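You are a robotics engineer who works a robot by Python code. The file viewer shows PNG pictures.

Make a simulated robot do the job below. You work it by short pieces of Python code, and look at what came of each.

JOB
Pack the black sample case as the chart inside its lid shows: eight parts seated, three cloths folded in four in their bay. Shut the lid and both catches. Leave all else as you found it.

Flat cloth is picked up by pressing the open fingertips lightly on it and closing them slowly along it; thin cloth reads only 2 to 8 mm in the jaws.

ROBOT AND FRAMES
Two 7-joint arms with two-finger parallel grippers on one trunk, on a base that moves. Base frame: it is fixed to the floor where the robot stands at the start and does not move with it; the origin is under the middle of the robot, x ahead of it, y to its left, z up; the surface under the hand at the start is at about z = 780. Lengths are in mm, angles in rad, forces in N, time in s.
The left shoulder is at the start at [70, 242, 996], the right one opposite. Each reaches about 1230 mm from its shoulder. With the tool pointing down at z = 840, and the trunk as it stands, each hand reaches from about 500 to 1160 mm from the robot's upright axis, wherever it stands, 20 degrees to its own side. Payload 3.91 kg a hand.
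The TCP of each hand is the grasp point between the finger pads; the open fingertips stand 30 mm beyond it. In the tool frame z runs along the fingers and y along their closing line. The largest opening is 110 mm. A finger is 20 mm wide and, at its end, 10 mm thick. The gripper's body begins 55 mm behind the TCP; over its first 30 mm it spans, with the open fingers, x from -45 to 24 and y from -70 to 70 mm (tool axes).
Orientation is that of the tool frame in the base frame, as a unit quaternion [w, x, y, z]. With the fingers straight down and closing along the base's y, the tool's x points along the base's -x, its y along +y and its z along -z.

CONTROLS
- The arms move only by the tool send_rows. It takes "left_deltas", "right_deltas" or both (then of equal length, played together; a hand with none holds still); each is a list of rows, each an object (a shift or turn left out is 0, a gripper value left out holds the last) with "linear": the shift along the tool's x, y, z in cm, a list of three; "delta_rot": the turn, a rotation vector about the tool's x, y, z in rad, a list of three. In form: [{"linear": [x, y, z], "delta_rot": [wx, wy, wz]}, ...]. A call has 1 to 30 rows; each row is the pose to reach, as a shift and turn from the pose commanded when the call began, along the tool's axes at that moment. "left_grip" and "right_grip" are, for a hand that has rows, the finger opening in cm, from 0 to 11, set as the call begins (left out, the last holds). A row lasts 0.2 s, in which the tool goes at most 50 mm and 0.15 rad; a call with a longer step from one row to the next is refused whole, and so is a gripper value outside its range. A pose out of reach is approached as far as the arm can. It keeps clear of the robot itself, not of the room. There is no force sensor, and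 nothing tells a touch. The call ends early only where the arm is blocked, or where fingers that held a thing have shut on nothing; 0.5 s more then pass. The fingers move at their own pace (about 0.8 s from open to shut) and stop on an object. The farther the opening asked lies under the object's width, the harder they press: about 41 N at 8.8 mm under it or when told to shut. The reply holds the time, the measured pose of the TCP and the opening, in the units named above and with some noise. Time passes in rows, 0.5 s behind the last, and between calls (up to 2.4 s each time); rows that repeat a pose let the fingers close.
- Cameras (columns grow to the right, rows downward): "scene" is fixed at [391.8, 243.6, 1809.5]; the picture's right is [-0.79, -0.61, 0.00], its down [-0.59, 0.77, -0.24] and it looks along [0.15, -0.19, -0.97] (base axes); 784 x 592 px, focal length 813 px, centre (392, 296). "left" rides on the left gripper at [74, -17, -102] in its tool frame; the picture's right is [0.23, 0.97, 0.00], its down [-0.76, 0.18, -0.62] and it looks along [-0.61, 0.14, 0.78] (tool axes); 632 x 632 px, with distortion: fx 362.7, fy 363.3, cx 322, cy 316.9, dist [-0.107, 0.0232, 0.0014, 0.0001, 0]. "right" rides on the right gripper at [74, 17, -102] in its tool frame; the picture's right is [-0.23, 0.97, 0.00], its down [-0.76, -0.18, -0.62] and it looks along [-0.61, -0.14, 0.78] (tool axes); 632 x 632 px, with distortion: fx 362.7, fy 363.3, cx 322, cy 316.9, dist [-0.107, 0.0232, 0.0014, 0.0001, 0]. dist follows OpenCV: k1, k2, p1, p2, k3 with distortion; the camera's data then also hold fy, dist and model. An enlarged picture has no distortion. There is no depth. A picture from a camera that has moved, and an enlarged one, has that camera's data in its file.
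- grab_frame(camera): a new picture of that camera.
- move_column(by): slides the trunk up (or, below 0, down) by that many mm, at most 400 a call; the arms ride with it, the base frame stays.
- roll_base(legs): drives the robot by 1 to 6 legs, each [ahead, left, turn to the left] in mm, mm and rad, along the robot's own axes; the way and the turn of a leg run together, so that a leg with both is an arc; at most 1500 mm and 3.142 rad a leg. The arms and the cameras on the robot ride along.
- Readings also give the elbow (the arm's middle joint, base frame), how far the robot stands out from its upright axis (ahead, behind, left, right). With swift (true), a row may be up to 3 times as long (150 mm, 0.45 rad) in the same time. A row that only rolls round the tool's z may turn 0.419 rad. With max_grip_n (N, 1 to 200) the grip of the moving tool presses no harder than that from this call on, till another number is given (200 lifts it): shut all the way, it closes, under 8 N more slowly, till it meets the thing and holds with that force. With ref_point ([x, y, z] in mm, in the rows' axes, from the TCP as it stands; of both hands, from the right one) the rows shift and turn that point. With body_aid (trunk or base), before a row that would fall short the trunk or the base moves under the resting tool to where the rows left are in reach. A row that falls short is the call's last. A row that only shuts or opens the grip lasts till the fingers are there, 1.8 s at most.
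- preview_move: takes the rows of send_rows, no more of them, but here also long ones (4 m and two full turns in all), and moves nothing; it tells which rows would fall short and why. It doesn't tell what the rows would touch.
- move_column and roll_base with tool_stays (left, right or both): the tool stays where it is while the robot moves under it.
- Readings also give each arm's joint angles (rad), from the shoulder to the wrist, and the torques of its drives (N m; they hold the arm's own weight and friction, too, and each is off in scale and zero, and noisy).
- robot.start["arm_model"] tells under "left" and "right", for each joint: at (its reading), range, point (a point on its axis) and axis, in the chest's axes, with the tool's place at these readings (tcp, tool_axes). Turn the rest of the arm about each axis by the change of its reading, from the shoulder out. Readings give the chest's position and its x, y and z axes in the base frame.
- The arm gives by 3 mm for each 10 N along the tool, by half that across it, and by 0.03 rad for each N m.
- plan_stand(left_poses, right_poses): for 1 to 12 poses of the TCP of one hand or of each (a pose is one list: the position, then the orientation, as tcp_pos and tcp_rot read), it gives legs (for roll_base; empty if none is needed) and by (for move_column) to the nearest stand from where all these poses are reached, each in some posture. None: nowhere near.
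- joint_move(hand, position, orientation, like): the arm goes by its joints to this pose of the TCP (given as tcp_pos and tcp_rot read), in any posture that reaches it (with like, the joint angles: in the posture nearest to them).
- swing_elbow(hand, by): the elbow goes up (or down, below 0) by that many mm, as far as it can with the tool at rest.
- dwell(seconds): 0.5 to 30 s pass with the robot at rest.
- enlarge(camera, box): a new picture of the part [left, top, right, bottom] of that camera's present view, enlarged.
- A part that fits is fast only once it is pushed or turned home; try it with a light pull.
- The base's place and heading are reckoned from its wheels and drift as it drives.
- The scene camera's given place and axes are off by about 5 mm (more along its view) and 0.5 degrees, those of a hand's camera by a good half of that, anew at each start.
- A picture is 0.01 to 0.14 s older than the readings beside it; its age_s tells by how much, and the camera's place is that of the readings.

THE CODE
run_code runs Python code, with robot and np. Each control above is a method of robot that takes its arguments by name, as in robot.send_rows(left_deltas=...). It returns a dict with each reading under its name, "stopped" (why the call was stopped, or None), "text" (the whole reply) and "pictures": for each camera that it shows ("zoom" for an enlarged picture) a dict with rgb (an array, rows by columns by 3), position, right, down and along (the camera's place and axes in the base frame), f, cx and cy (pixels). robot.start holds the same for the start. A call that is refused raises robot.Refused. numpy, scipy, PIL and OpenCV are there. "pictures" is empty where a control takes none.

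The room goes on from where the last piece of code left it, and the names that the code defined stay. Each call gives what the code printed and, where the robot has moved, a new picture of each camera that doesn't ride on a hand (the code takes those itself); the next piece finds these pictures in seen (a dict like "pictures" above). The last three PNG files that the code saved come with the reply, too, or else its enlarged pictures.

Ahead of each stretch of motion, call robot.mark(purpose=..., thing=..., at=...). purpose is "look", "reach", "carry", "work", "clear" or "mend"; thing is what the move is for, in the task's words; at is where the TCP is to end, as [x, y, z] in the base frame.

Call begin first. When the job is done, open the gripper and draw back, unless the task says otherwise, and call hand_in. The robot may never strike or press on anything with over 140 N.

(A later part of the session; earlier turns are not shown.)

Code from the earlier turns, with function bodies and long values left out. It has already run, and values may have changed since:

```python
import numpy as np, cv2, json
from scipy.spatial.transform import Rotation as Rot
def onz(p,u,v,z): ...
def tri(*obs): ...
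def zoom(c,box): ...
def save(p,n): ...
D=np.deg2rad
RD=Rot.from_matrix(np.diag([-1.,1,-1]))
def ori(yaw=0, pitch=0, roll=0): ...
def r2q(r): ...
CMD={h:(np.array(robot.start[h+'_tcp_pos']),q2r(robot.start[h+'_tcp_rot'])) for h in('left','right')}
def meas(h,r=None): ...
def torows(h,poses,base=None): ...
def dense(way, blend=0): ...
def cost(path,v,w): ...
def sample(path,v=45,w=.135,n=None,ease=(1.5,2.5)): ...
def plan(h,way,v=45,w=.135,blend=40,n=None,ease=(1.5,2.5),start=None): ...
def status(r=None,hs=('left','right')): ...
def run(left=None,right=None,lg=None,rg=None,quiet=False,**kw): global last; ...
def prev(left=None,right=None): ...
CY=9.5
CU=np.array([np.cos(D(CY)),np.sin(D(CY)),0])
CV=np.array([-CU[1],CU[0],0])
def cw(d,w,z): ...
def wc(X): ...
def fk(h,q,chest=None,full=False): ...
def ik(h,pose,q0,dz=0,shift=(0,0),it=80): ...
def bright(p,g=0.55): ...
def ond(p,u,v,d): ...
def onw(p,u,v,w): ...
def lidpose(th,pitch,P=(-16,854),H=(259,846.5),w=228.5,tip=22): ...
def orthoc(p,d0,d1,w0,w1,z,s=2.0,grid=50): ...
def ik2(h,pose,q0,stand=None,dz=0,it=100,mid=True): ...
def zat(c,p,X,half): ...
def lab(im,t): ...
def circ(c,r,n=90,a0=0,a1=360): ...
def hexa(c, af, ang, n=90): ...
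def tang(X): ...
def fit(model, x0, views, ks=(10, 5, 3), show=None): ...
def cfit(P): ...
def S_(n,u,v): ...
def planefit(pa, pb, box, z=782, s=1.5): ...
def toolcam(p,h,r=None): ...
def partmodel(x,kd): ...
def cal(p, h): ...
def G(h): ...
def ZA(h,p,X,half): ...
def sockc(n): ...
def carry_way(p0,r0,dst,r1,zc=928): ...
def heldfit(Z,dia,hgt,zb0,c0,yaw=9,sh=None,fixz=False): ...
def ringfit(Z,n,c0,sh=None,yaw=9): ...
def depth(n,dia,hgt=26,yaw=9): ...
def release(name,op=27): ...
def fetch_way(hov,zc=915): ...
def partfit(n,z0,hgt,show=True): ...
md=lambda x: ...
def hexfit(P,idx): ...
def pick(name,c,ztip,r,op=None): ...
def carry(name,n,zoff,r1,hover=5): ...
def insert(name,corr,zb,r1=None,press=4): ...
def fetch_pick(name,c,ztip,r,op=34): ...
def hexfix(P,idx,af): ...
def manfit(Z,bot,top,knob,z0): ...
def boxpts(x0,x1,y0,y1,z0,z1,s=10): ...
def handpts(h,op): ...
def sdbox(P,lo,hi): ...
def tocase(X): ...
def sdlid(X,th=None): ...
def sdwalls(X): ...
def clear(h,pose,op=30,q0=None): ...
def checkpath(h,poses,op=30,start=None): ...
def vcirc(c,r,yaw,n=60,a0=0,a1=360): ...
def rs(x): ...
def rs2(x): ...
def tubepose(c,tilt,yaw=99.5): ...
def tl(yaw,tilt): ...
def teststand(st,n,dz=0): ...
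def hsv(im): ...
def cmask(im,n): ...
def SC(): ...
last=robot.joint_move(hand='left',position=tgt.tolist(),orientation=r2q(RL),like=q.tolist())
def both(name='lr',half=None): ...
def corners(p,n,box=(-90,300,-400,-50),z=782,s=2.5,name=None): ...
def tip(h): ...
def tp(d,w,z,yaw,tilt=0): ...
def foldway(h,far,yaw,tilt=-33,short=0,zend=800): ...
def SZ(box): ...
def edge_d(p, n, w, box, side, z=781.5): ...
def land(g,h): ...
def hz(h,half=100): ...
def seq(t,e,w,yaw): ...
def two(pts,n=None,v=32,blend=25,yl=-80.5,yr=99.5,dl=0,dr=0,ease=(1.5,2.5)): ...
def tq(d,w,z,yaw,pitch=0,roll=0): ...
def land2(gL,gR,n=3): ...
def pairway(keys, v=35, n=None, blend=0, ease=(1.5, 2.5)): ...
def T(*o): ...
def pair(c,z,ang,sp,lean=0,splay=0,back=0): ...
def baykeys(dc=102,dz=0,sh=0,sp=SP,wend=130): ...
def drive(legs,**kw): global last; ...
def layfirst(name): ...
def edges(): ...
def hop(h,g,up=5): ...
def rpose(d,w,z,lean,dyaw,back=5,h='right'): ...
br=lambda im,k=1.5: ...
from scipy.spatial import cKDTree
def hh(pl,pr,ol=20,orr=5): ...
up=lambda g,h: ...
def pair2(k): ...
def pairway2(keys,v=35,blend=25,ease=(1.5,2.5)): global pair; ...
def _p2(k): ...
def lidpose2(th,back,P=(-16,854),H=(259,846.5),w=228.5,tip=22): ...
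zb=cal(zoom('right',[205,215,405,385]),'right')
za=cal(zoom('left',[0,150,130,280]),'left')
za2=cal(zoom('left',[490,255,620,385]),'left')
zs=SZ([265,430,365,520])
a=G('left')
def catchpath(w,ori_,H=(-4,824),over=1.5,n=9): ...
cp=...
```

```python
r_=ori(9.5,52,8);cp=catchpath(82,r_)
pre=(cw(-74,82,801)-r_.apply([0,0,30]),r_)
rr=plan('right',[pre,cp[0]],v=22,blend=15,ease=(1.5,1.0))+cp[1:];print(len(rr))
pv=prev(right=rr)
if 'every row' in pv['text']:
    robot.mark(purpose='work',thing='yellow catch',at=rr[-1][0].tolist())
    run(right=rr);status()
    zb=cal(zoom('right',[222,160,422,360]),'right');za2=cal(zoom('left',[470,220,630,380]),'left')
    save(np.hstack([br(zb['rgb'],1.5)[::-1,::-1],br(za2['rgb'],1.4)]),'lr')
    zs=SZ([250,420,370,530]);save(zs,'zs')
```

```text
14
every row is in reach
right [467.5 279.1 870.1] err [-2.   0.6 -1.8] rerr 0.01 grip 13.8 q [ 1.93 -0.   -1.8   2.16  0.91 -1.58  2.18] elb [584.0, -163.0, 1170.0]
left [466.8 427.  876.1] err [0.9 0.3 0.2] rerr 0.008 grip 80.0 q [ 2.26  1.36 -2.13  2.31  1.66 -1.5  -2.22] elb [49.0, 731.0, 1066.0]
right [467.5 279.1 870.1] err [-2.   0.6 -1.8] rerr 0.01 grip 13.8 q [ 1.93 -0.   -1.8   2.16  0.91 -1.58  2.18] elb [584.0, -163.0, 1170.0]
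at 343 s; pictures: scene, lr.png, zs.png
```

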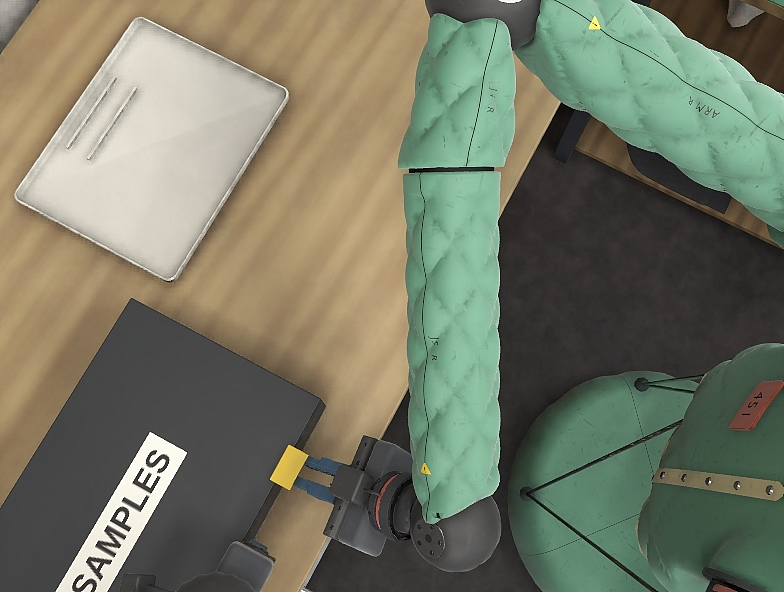

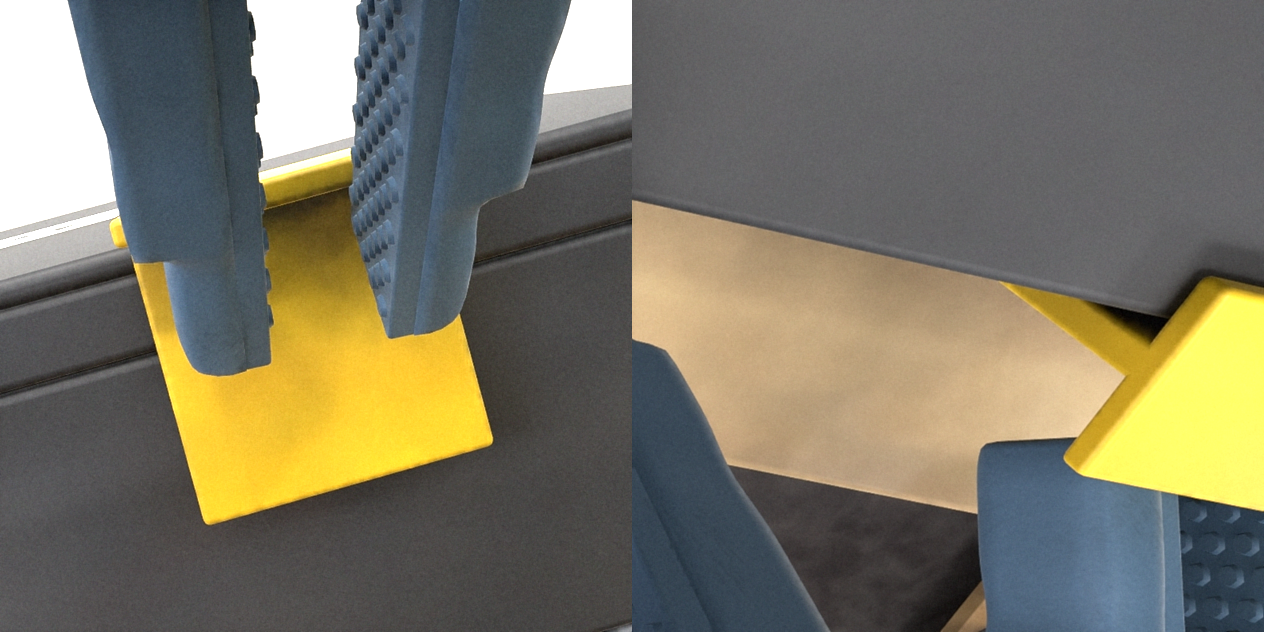

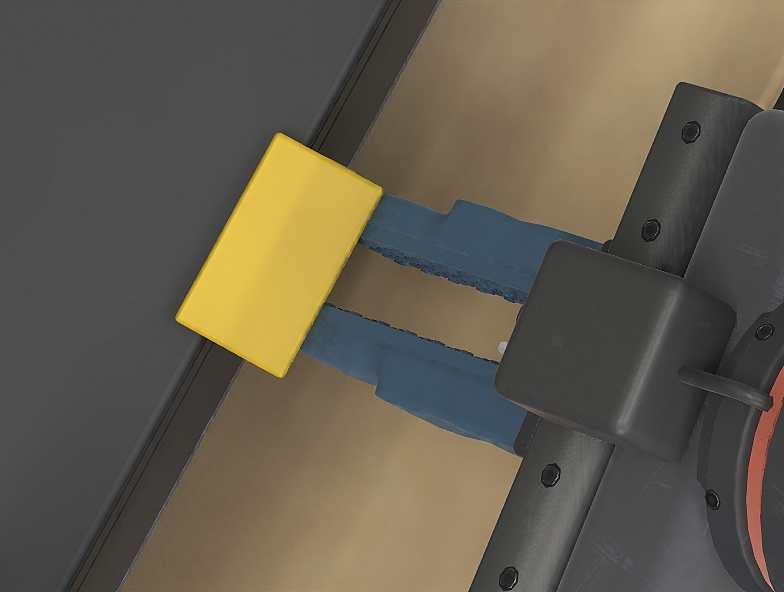

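```python
def calm(p,h):
    return p
pts={'plate outer low':(1003-632,283),'plate outer high':(1127-632,376),'plate inner low':(1063-632,294),'plate inner high':(1152-632,345),'hook top':(1212-632,277),'lip top':(1082-632,475),'lip under':(1065-632,460),'hook under':(1200-632,280)}
for k,(u,v) in pts.items(): print(k,onw(za2,u,v,108)[[0,2]])
for nm,obs in {'hook':[(za2,1212-632,277),(zs,176,320)],'lip':[(za2,1082-632,475),(zs,282,377)],'hinge end':[(zb,632-205,632-523)]}.items():
    if len(obs)>1: X,e=tri(*obs);print(nm,wc(X),e)
print('right cam left edge',[onw(zb,632-u,632-v,108)[[0,2]] for u,v in((205,523),(133,262),(115,245),(111,222))])
print('lid edge',[wc(onz(za2,u,v,862.5)) for u,v in((0,200),(370,282),(535,318))])
```

```text
plate outer low [ -5.8 841.8]
plate outer high [ -5.8 864.8]
plate inner low [ -2.6 850.7]
plate inner high [ -1.5 864.8]
hook top [  7.8 865.4]
lip top [-17.8 868.3]
lip under [-17.8 865.3]
hook under [  6.9 864.5]
hook [  8.4 108.3 865.9] [0.4, 0.4]
lip [-17.3 107.9 868.4] [0.4, 0.4]
right cam left edge [array([ -1. , 819.2]), array([ -1.5, 860.1]), array([-12.7, 864. ]), array([-10.9, 867.2])]
lid edge [array([  1. , 173.4, 862.5]), array([  1.1, 127.8, 862.5]), array([  1.2, 106.1, 862.5])]
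at 343 s; pictures: none, as the robot has not moved
```

```python
za=cal(zoom('left',[0,150,130,280]),'left');save(br(za['rgb'],1.5),'zl')
rL=ori(CY-180,-52)
def cpose(d,w,z,r): return (cw(d,w,z)-r.apply([0,0,30]),r)
cpL=catchpath(366,rL,H=(-3.3,824),over=0.3)
preL=cpose(-74,366,801,rL)
w1=cpose(-58,232,862,ori(CY-180,-16))
rl1=plan('left',[w1],v=26,ease=(1.5,0.5))
rl2=plan('left',[cpose(-88,320,845,ori(CY-180,-42)),preL,cpL[0]],v=34,blend=22,ease=(0.5,1.0),start=w1)
endR=cpose(-150,20,900,ori(9.5,40,3))
rr=plan('right',[cpose(-60,80,862,r_),endR],v=36,blend=25)
L=rl1+rl2+cpL[1:];print(len(rl1),len(rl2),len(L),len(rr))
R=rr+[rr[-1]]*(len(L)-len(rr));print([hh(p,q,92,14) for p,q in zip(L,R)][:10])
pv=prev(left=L,right=R)
q=np.array(last['left_joint angles'])
for p in L[::3]:
    q,e,pts=ik2('left',p,q);print(q.round(2),round(e,3),wc(pts[3]).round())
```

```text
3 7 19 7
[17, 23, 37, 70, 107, 142, 171, 197, 222, 226]
left hand would fall short: row 5, 6, 7, 8, 9 (row 5: joint 4 at its end (1 is at the shoulder); short by 6.0 mm and 0.035 rad; another posture of the arm reaches the last pose; with body_aid the robot looks for a place from which the rows are in reach)
[ 2.26  1.38 -2.14  2.32  1.63 -1.49 -2.23] 0.0 [-388.  597. 1058.]
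[ 2.33  1.6  -2.12  2.48  1.43 -1.48 -2.25] 0.0 [-479.  614.  985.]
[ 2.32  1.98 -2.1   2.51  1.16 -1.28 -2.55] 0.067 [-628.  582.  847.]
[ 2.3   2.09 -2.22  2.48  0.93 -1.04 -2.6 ] 0.0 [-669.  558.  809.]
[ 2.32  2.07 -2.18  2.48  0.98 -1.08 -2.59] 0.0 [-660.  563.  815.]
[ 2.34  2.   -2.17  2.45  1.01 -1.1  -2.56] 0.0 [-632.  577.  834.]
[ 2.36  1.97 -2.18  2.44  1.01 -1.09 -2.55] 0.001 [-618.  584.  845.]
at 343 s; pictures: scene, zl.png
```

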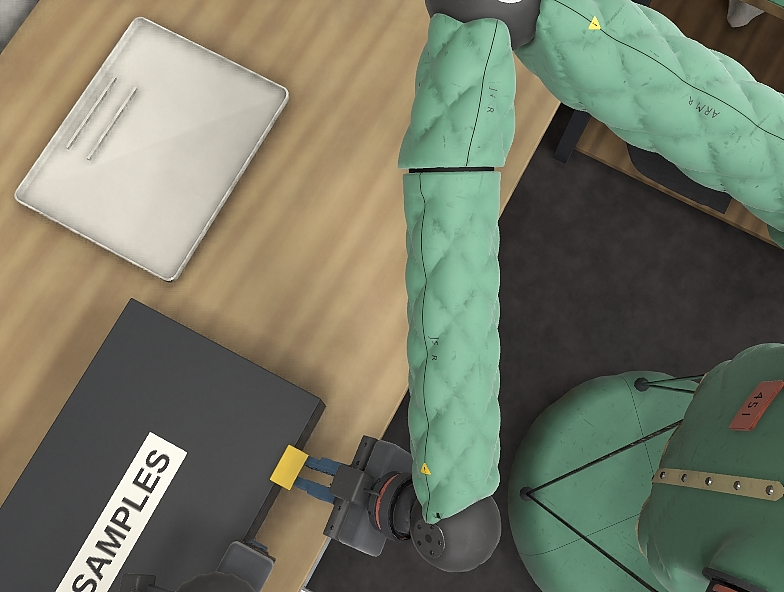

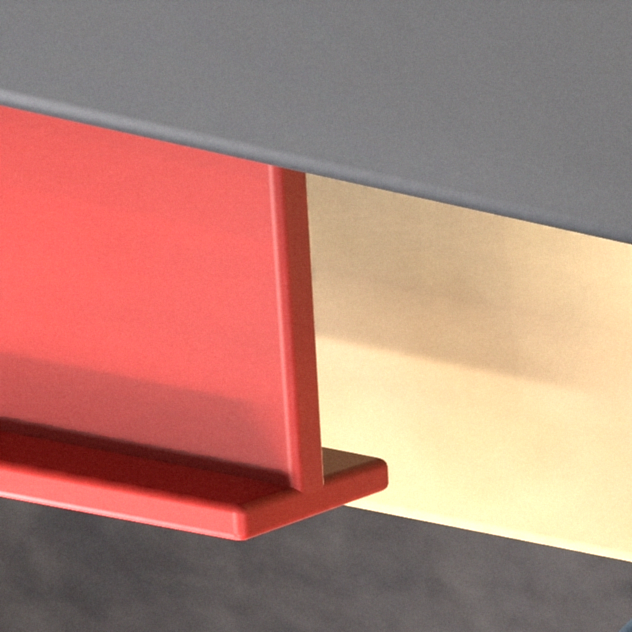

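```python
def catchpath2(w,r,H=(-3.3,824),over=0.3,n=9,s=9):
    # the lip rides on the finger's front face, s mm behind its corner
    f=r.apply([0,0,1]);nx=r.apply([1,0,0]);nx=nx*np.sign(nx@CU)
    out=[];t=np.linspace(0,1,n+1);u=(1-np.cos(np.pi*(0.12+0.88*t)))/2;u=(u-u[0])/(u[-1]-u[0])
    n2=np.array([nx@CU,nx[2]]);n2/=np.linalg.norm(n2)
    for th in (-5+86.5*u):
        cs=[np.array(H)+R*np.array([np.cos(D(p-th)),np.sin(D(p-th))]) for R,p in((48,188),(45.1,189))]
        c=min(cs,key=lambda c:c@n2);m=(cs[0]+cs[1])/2;c=m+n2*((c-m)@n2)
        C=cw(c[0]+over*max(0,th-50)/31.5,w,c[1]);out.append((C-10*nx+s*f-30*f,r))
    return out
for yaw,bk,roll in ((0,35,0),(0,32,12),(0,35,20),(0,40,25),(0,30,20)):
    r=Rot.from_euler('z',D(CY-180+yaw))*Rot.from_euler('y',D(bk))*Rot.from_euler('x',D(roll))*RD
    cp=catchpath2(366,r);q=np.array(last['left_joint angles']);o=[]
    pre=(cp[0][0]-22*CU,r)
    for p in (pre,cp[2],cp[-1]):
        q,e,pts=ik2('left',p,q);o.append((q[3].round(2),round(e,3),wc(pts[3]).round()))
    print(yaw,bk,roll,np.round(r.apply([0,0,1])@np.array([CU,CV,[0,0,1]]).T,2),o)
```

```text
0 35 0 [ 0.57  0.   -0.82] [(np.float64(2.45), np.float64(0.0), array([-634.,  581.,  849.])), (np.float64(2.42), np.float64(0.0), array([-608.,  591.,  867.])), (np.float64(2.36), np.float64(0.0), array([-565.,  605.,  900.]))]
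0 32 12 [ 0.52 -0.21 -0.83] [(np.float64(2.37), np.float64(0.0), array([-640.,  577.,  841.])), (np.float64(2.34), np.float64(0.0), array([-616.,  588.,  858.])), (np.float64(2.28), np.float64(0.0), array([-574.,  602.,  892.]))]
0 35 20 [ 0.54 -0.34 -0.77] [(np.float64(2.33), np.float64(0.0), array([-655.,  568.,  826.])), (np.float64(2.3), np.float64(0.0), array([-631.,  580.,  843.])), (np.float64(2.24), np.float64(0.0), array([-590.,  596.,  875.]))]
0 40 25 [ 0.58 -0.42 -0.69] [(np.float64(2.31), np.float64(0.016), array([-644.,  532.,  734.])), (np.float64(2.28), np.float64(0.0), array([-623.,  546.,  750.])), (np.float64(2.23), np.float64(0.0), array([-583.,  571.,  789.]))]
0 30 20 [ 0.47 -0.34 -0.81] [(np.float64(2.31), np.float64(0.0), array([-640.,  577.,  840.])), (np.float64(2.28), np.float64(0.0), array([-616.,  587.,  857.])), (np.float64(2.22), np.float64(0.0), array([-575.,  602.,  890.]))]
at 343 s; pictures: none, as the robot has not moved
```

```python
cp=catchpath(363,r_,H=(-3.6,824),over=0.2)
pre=cpose(-74,363,801,r_)
rr=plan('right',[cpose(-66,86,856,r_),cpose(-84,300,830,r_),pre,cp[0]],v=42,blend=25,ease=(2,1.5))
endL=tq(130,300,1010,-170.5,0)
rl=plan('left',[up(CMD['left'],70),endL],v=42,blend=40)
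print(len(rl),len(rr))
R=rr+cp[1:];L=rl+[rl[-1]]*(len(R)-len(rl));print([hh(p,q,94,14) for p,q in zip(L,R)][:12])
pv=prev(left=L,right=R)
def segd(a,b,c,d):
    t=np.linspace(0,1,40)[:,None];return cKDTree(a+(b-a)*t).query(c+(d-c)*t)[0].min()
ql=np.array(last['left_joint angles']);qr=np.array(last['right_joint angles'])
for p,q in list(zip(L,R))[::2]:
    ql,e1,pl=ik2('left',p,ql);qr,e2,pr=ik2('right',q,qr)
    wl=p[0]+p[1].apply([0,0,-220]);wr=q[0]+q[1].apply([0,0,-220])
    print(round(min(segd(pl[1],pl[3],pr[3],wr),segd(pl[3],wl,pr[3],wr))),wc(pl[3]).round(),wc(pr[3]).round(),qr.round(2))
```

```text
9 10
[15, 43, 86, 121, 159, 195, 228, 250, 253, 241, 239, 235]
right hand would fall short: row 8, 9, 10, 11, 12, 13, 14, 15, 16, 17, 18, 19 (row 8: the arm would meet the robot's body; short by 40.0 mm and 0.0 rad; no clear posture reaches the last pose from here; it does with the base 71.0 mm ahead and 71.0 to the left; it does with the tool turned by [0.157, 0.035, 0.209] rad about the base axes; with body_aid the robot looks for a place from which the rows are in reach)
271 [-378.  593. 1068.] [   0. -370. 1169.] [ 1.93 -0.02 -1.8   2.16  0.91 -1.59  2.19]
229 [-370.  588. 1090.] [  -7. -308. 1164.] [ 1.92 -0.13 -1.77  2.12  0.95 -1.65  2.24]
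195 [-344.  574. 1116.] [ -23. -233. 1147.] [ 1.9  -0.27 -1.76  1.95  0.96 -1.64  2.21]
164 [-313.  555. 1142.] [ -36. -170. 1091.] [ 1.8  -0.4  -1.72  1.76  0.9  -1.68  2.12]
182 [-299.  546. 1152.] [ -25. -170.  964.] [ 1.3  -0.4  -1.53  1.61  0.44 -1.91  1.76]
189 [-299.  546. 1152.] [ -25. -170.  968.] [ 1.31 -0.4  -1.52  1.59  0.44 -1.89  1.74]
178 [-299.  546. 1152.] [ -25. -170.  974.] [ 1.33 -0.4  -1.49  1.6   0.44 -1.9   1.72]
178 [-299.  546. 1152.] [ -25. -170.  986.] [ 1.35 -0.4  -1.46  1.59  0.44 -1.86  1.69]
185 [-299.  546. 1152.] [ -26. -170. 1016.] [ 1.41 -0.4  -1.47  1.56  0.51 -1.84  1.72]
189 [-299.  546. 1152.] [ -26. -170. 1018.] [ 1.41 -0.4  -1.47  1.55  0.51 -1.83  1.71]
at 343 s; pictures: scene
```

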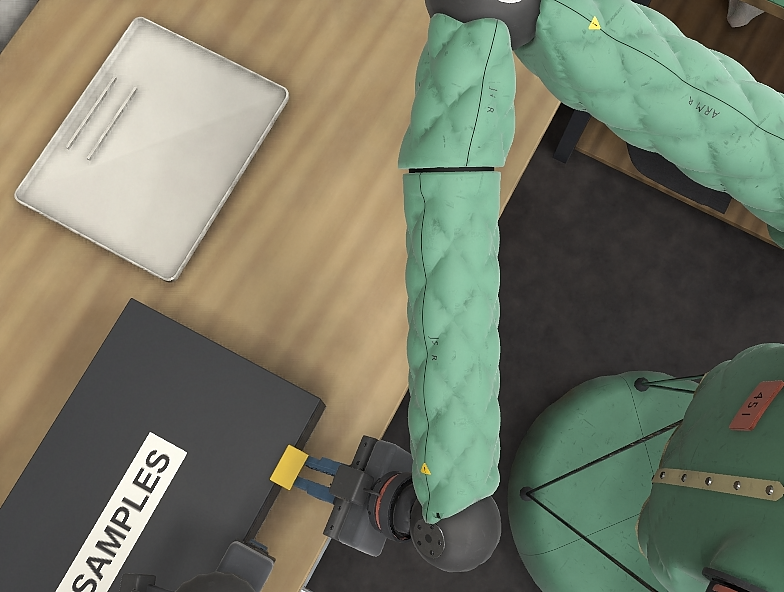

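```python
for yaw,p_,roll in ((9.5,45,25),(9.5,45,32),(15,45,25)):
    r2=ori(yaw,p_,roll);cp=catchpath2(364,r2,H=(-3.6,824),over=0.2,s=8)
    pre=(cp[0][0]-21*CU+[0,0,1],r2)
    rr=plan('right',[cpose(-66,86,856,r_),cpose(-84,300,830,ori(yaw,p_+1,roll-3)),pre,cp[0]],v=42,blend=25,ease=(2,1.5))
    R=rr+cp[1:];L=rl+[rl[-1]]*(len(R)-len(rl));print(yaw,p_,roll,len(R));pv=prev(left=L,right=R)
    B,F=handpts('right',14);X=np.vstack([q[1].apply(np.vstack([B,F]))+q[0] for q in R]);Xc=np.array([wc(x) for x in X[X[:,2]<800]]);print('lowest over table',Xc[Xc[:,0]>-85][:,2].min(),'lowest',Xc[:,2].min())
```

```text
9.5 45 25 19
every row is in reach
lowest over table 788.1 lowest 788.1
9.5 45 32 19
every row is in reach
lowest over table 787.1 lowest 787.1
15 45 25 19
every row is in reach
lowest over table 788.1 lowest 788.1
at 343 s; pictures: scene
```

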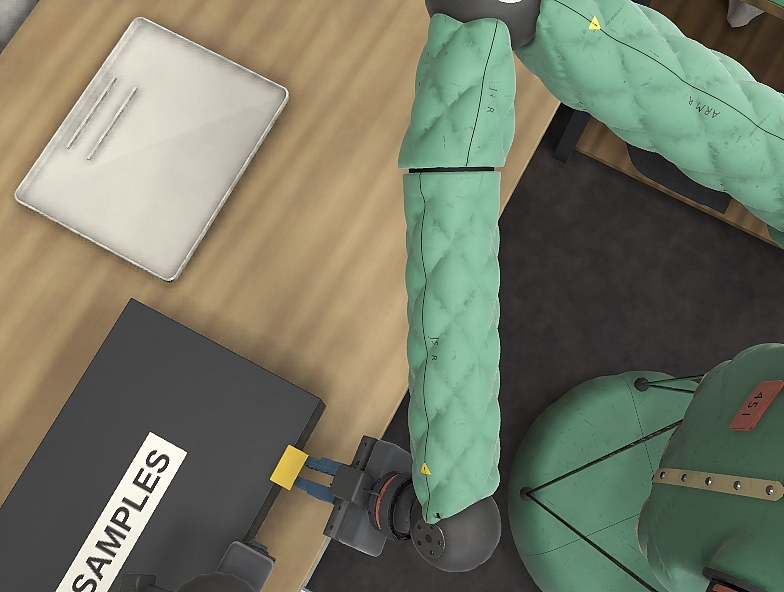

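```python
r2=ori(9.5,45,28);cp=catchpath2(364,r2,H=(-3.6,824),over=0.2,s=8)
pre=(cp[0][0]-21*CU+[0,0,1],r2)
rr=plan('right',[cpose(-66,86,856,r_),cpose(-84,300,830,ori(9.5,46,25)),pre,cp[0]],v=40,blend=25,ease=(2,2.5))
R=rr+cp[1:];L=rl+[rl[-1]]*(len(R)-len(rl));pv=prev(left=L,right=R)
print([wc(p[0]+p[1].apply([0,0,30])).round() for p in rr])
if 'every row' in pv['text']:
    robot.mark(purpose='clear',thing='lid',at=endL[0].tolist())
    run(left=[CMD['left']],lg=96,quiet=True)
    robot.mark(purpose='work',thing='red catch',at=R[-1][0].tolist())
    run(left=L,right=R)
    a,b=both('lr')
```

```text
every row is in reach
[array([-26.,  83., 854.]), array([-55.,  88., 855.]), array([-69., 123., 851.]), array([-72., 163., 846.]), array([-76., 203., 842.]), array([-79., 243., 837.]), array([-82., 282., 832.]), array([-81., 320., 821.]), array([-74., 354., 807.]), array([-59., 368., 801.]), array([-52., 368., 800.])]
left [ 600.3  526.5 1040.2] err [-0.4  0.8  0.2] rerr 0.005 grip 96.0 q [ 2.33  1.13 -2.05  1.79  1.9  -1.71 -2.53] elb [132.0, 698.0, 1155.0]
right [423.8 553.3 872.1] err [-1.8  2.5 -2.3] rerr 0.006 grip 13.8 q [ 1.8  -0.32 -1.7   1.66  0.84 -1.22  2.02] elb [536.0, -0.0, 1101.0]
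at 349 s; pictures: scene, lr.png
```

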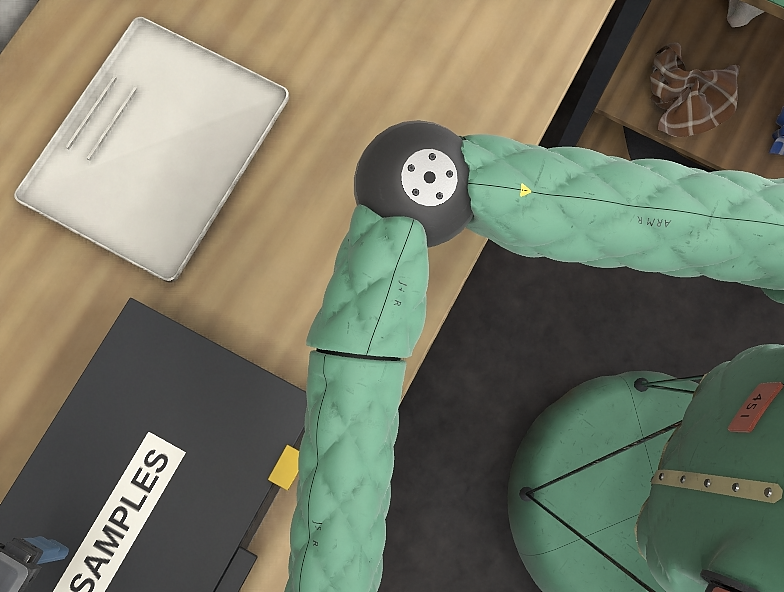

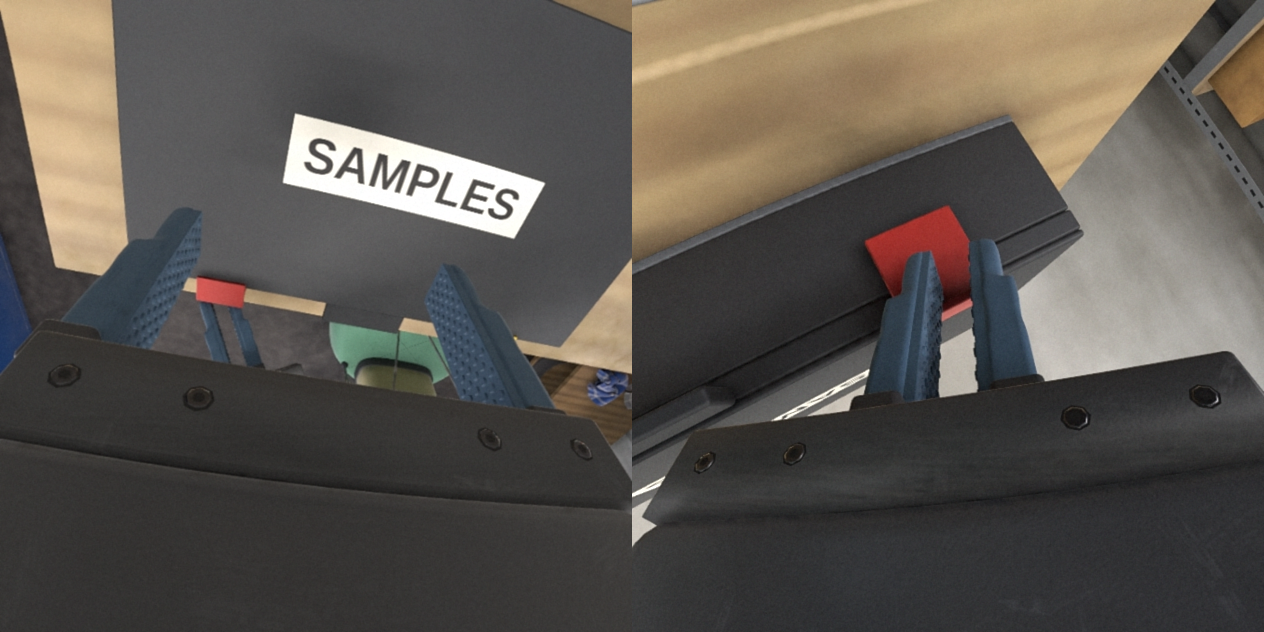

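```python
za=cal(zoom('left',[170,250,280,360]),'left');zb=cal(zoom('right',[210,170,400,360]),'right')
save(np.hstack([br(za['rgb'],1.3),br(zb['rgb'],1.6)]),'lr')
save(br(orthoc(za,-40,30,325,405,868,8,10),1.2),'o')
```

```text
at 349 s; pictures: lr.png, o.png
```

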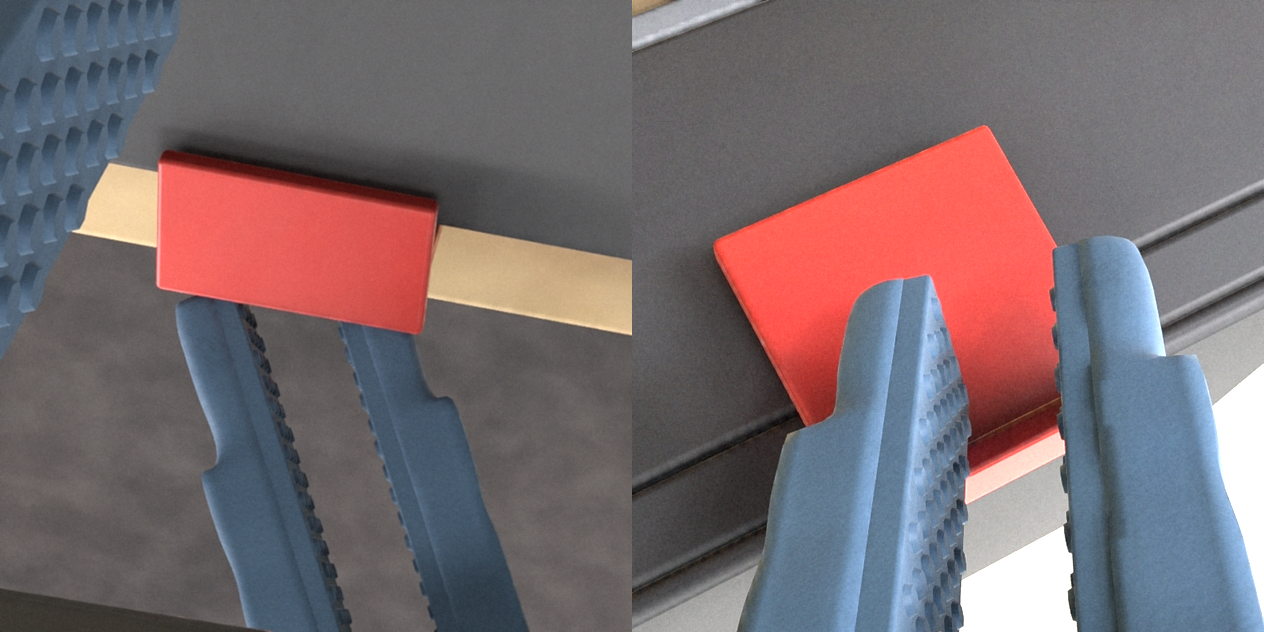

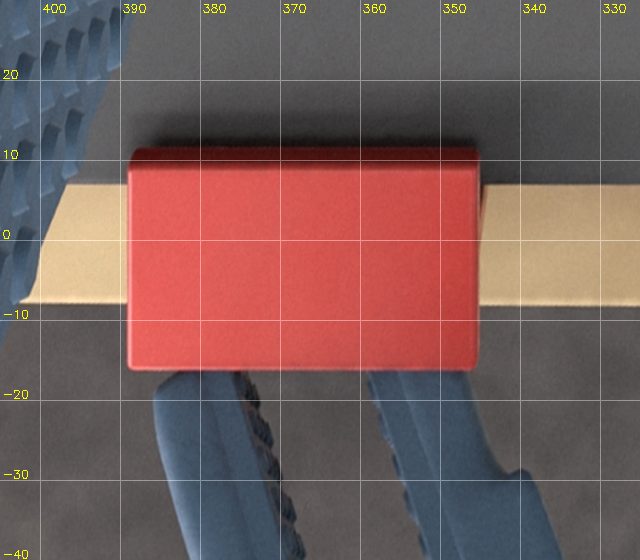

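```python
t0=tip('right');p1=cpose(t0[0]-42,t0[1]-6,t0[2]+3,r2);pE=cpose(-150,215,935,ori(9.5,35,12))
rr=plan('right',[p1,pE],v=38,blend=20,ease=(2,2.5));print(len(rr))
pv=prev(right=rr)
if 'every row' in pv['text']:
    robot.mark(purpose='clear',thing='red catch',at=pE[0].tolist())
    rr1=plan('right',[p1],n=2,ease=(1.5,.3));rr2=plan('right',[pE],v=40,ease=(.8,2.5),start=p1)
    run(right=rr1,quiet=True);run(right=rr2,rg=100,max_grip_n=200)
    a,b=both('lr');s=SC()
    zb=cal(zoom('right',[60,150,600,420]),'right');save(br(zb['rgb'],1.4)[::-1,::-1],'zr')
```

```text
9
every row is in reach
right [323.  387.8 958.5] err [-0.   1.1 -0.5] rerr 0.005 grip 99.8 q [ 1.92 -0.22 -1.49  1.98  1.26 -1.62  2.15] elb [543.0, -52.0, 1171.0]
at 351 s; pictures: scene, lr.png, zr.png
```

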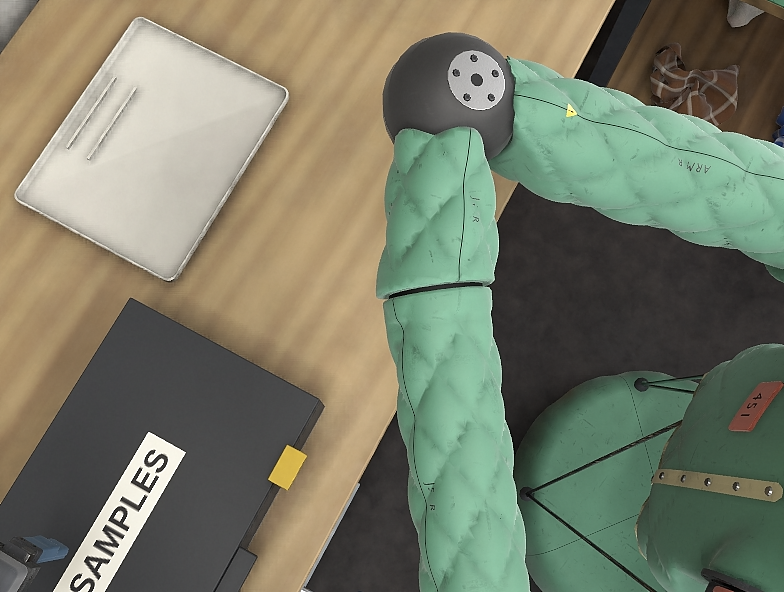

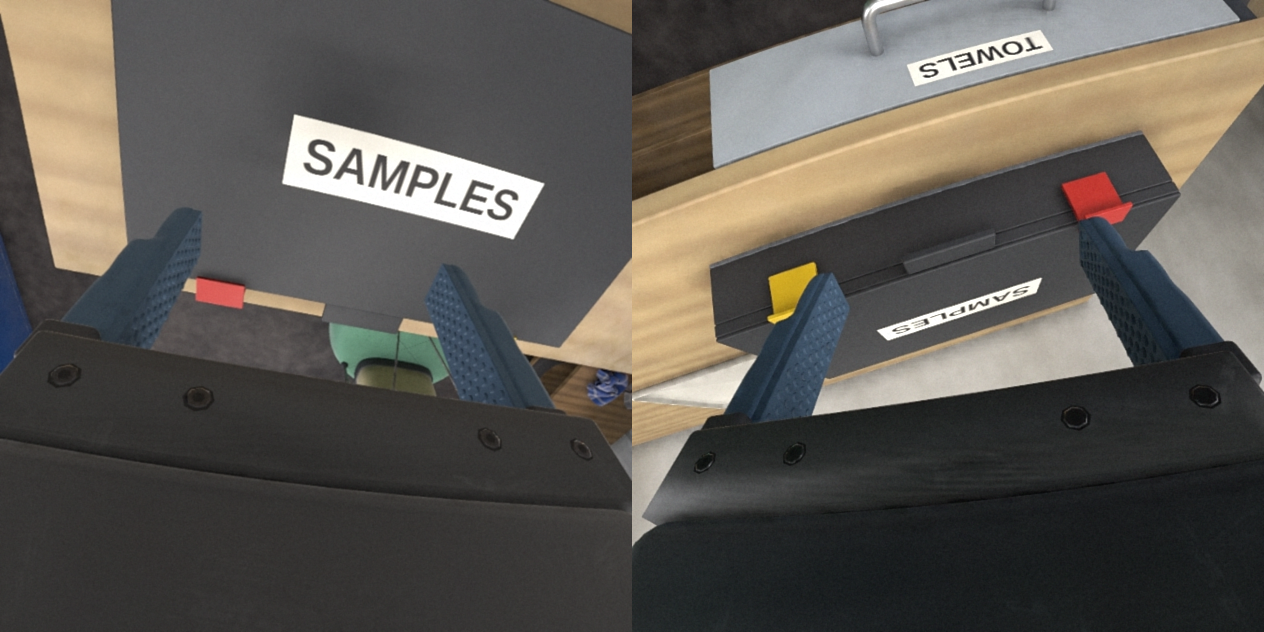

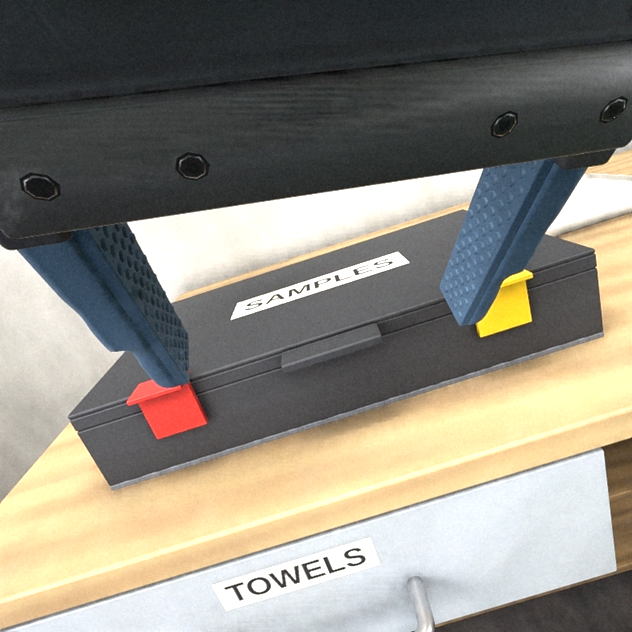

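```python
za=cal(zoom('left',[170,250,280,360]),'left');zs=SZ([250,420,370,530])
o1=br(orthoc(za,-40,30,325,405,868,7,10),1.2);o2=br(orthoc(zs,-40,30,45,125,868,7,10),1.3)
save(np.hstack([o1,o2]),'o')
s0=robot.start['pictures']['scene']['rgb'];save(cv2.addWeighted(s0,.5,s['rgb'],.5,0),'cmp');status()
```

```text
left [ 600.9  526.4 1040. ] err [0.2 0.7 0. ] rerr 0.006 grip 96.0 q [ 2.33  1.13 -2.05  1.79  1.9  -1.71 -2.54] elb [133.0, 698.0, 1154.0]
right [323.  387.8 958.5] err [-0.   1.1 -0.5] rerr 0.005 grip 99.8 q [ 1.92 -0.22 -1.49  1.98  1.26 -1.62  2.15] elb [543.0, -52.0, 1171.0]
at 351 s; pictures: o.png, cmp.png
```

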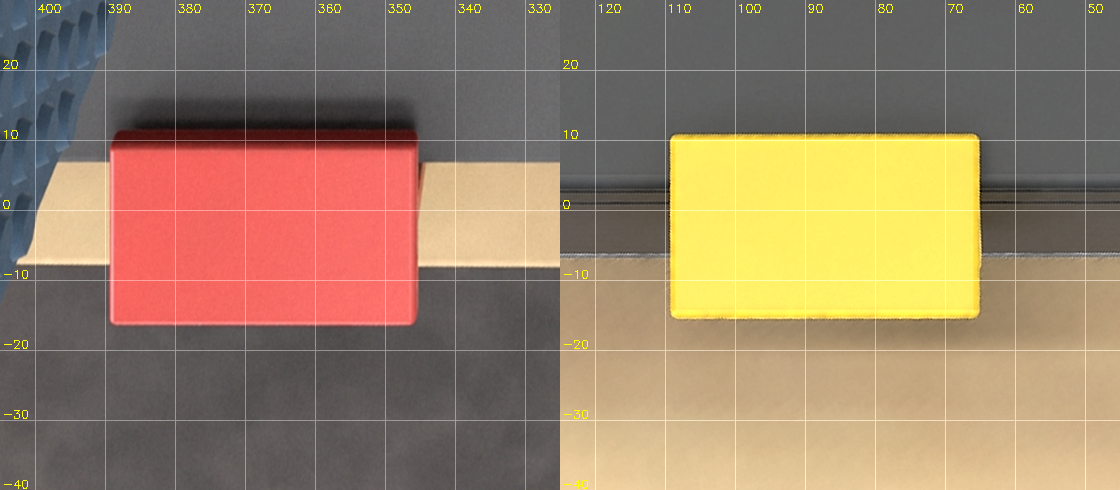

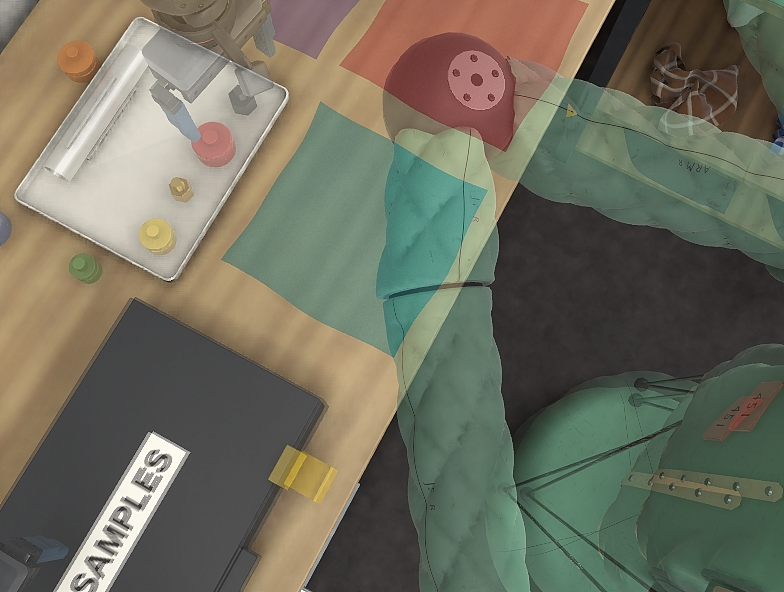

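Request:
hand_in()

```text
Handed in.
```

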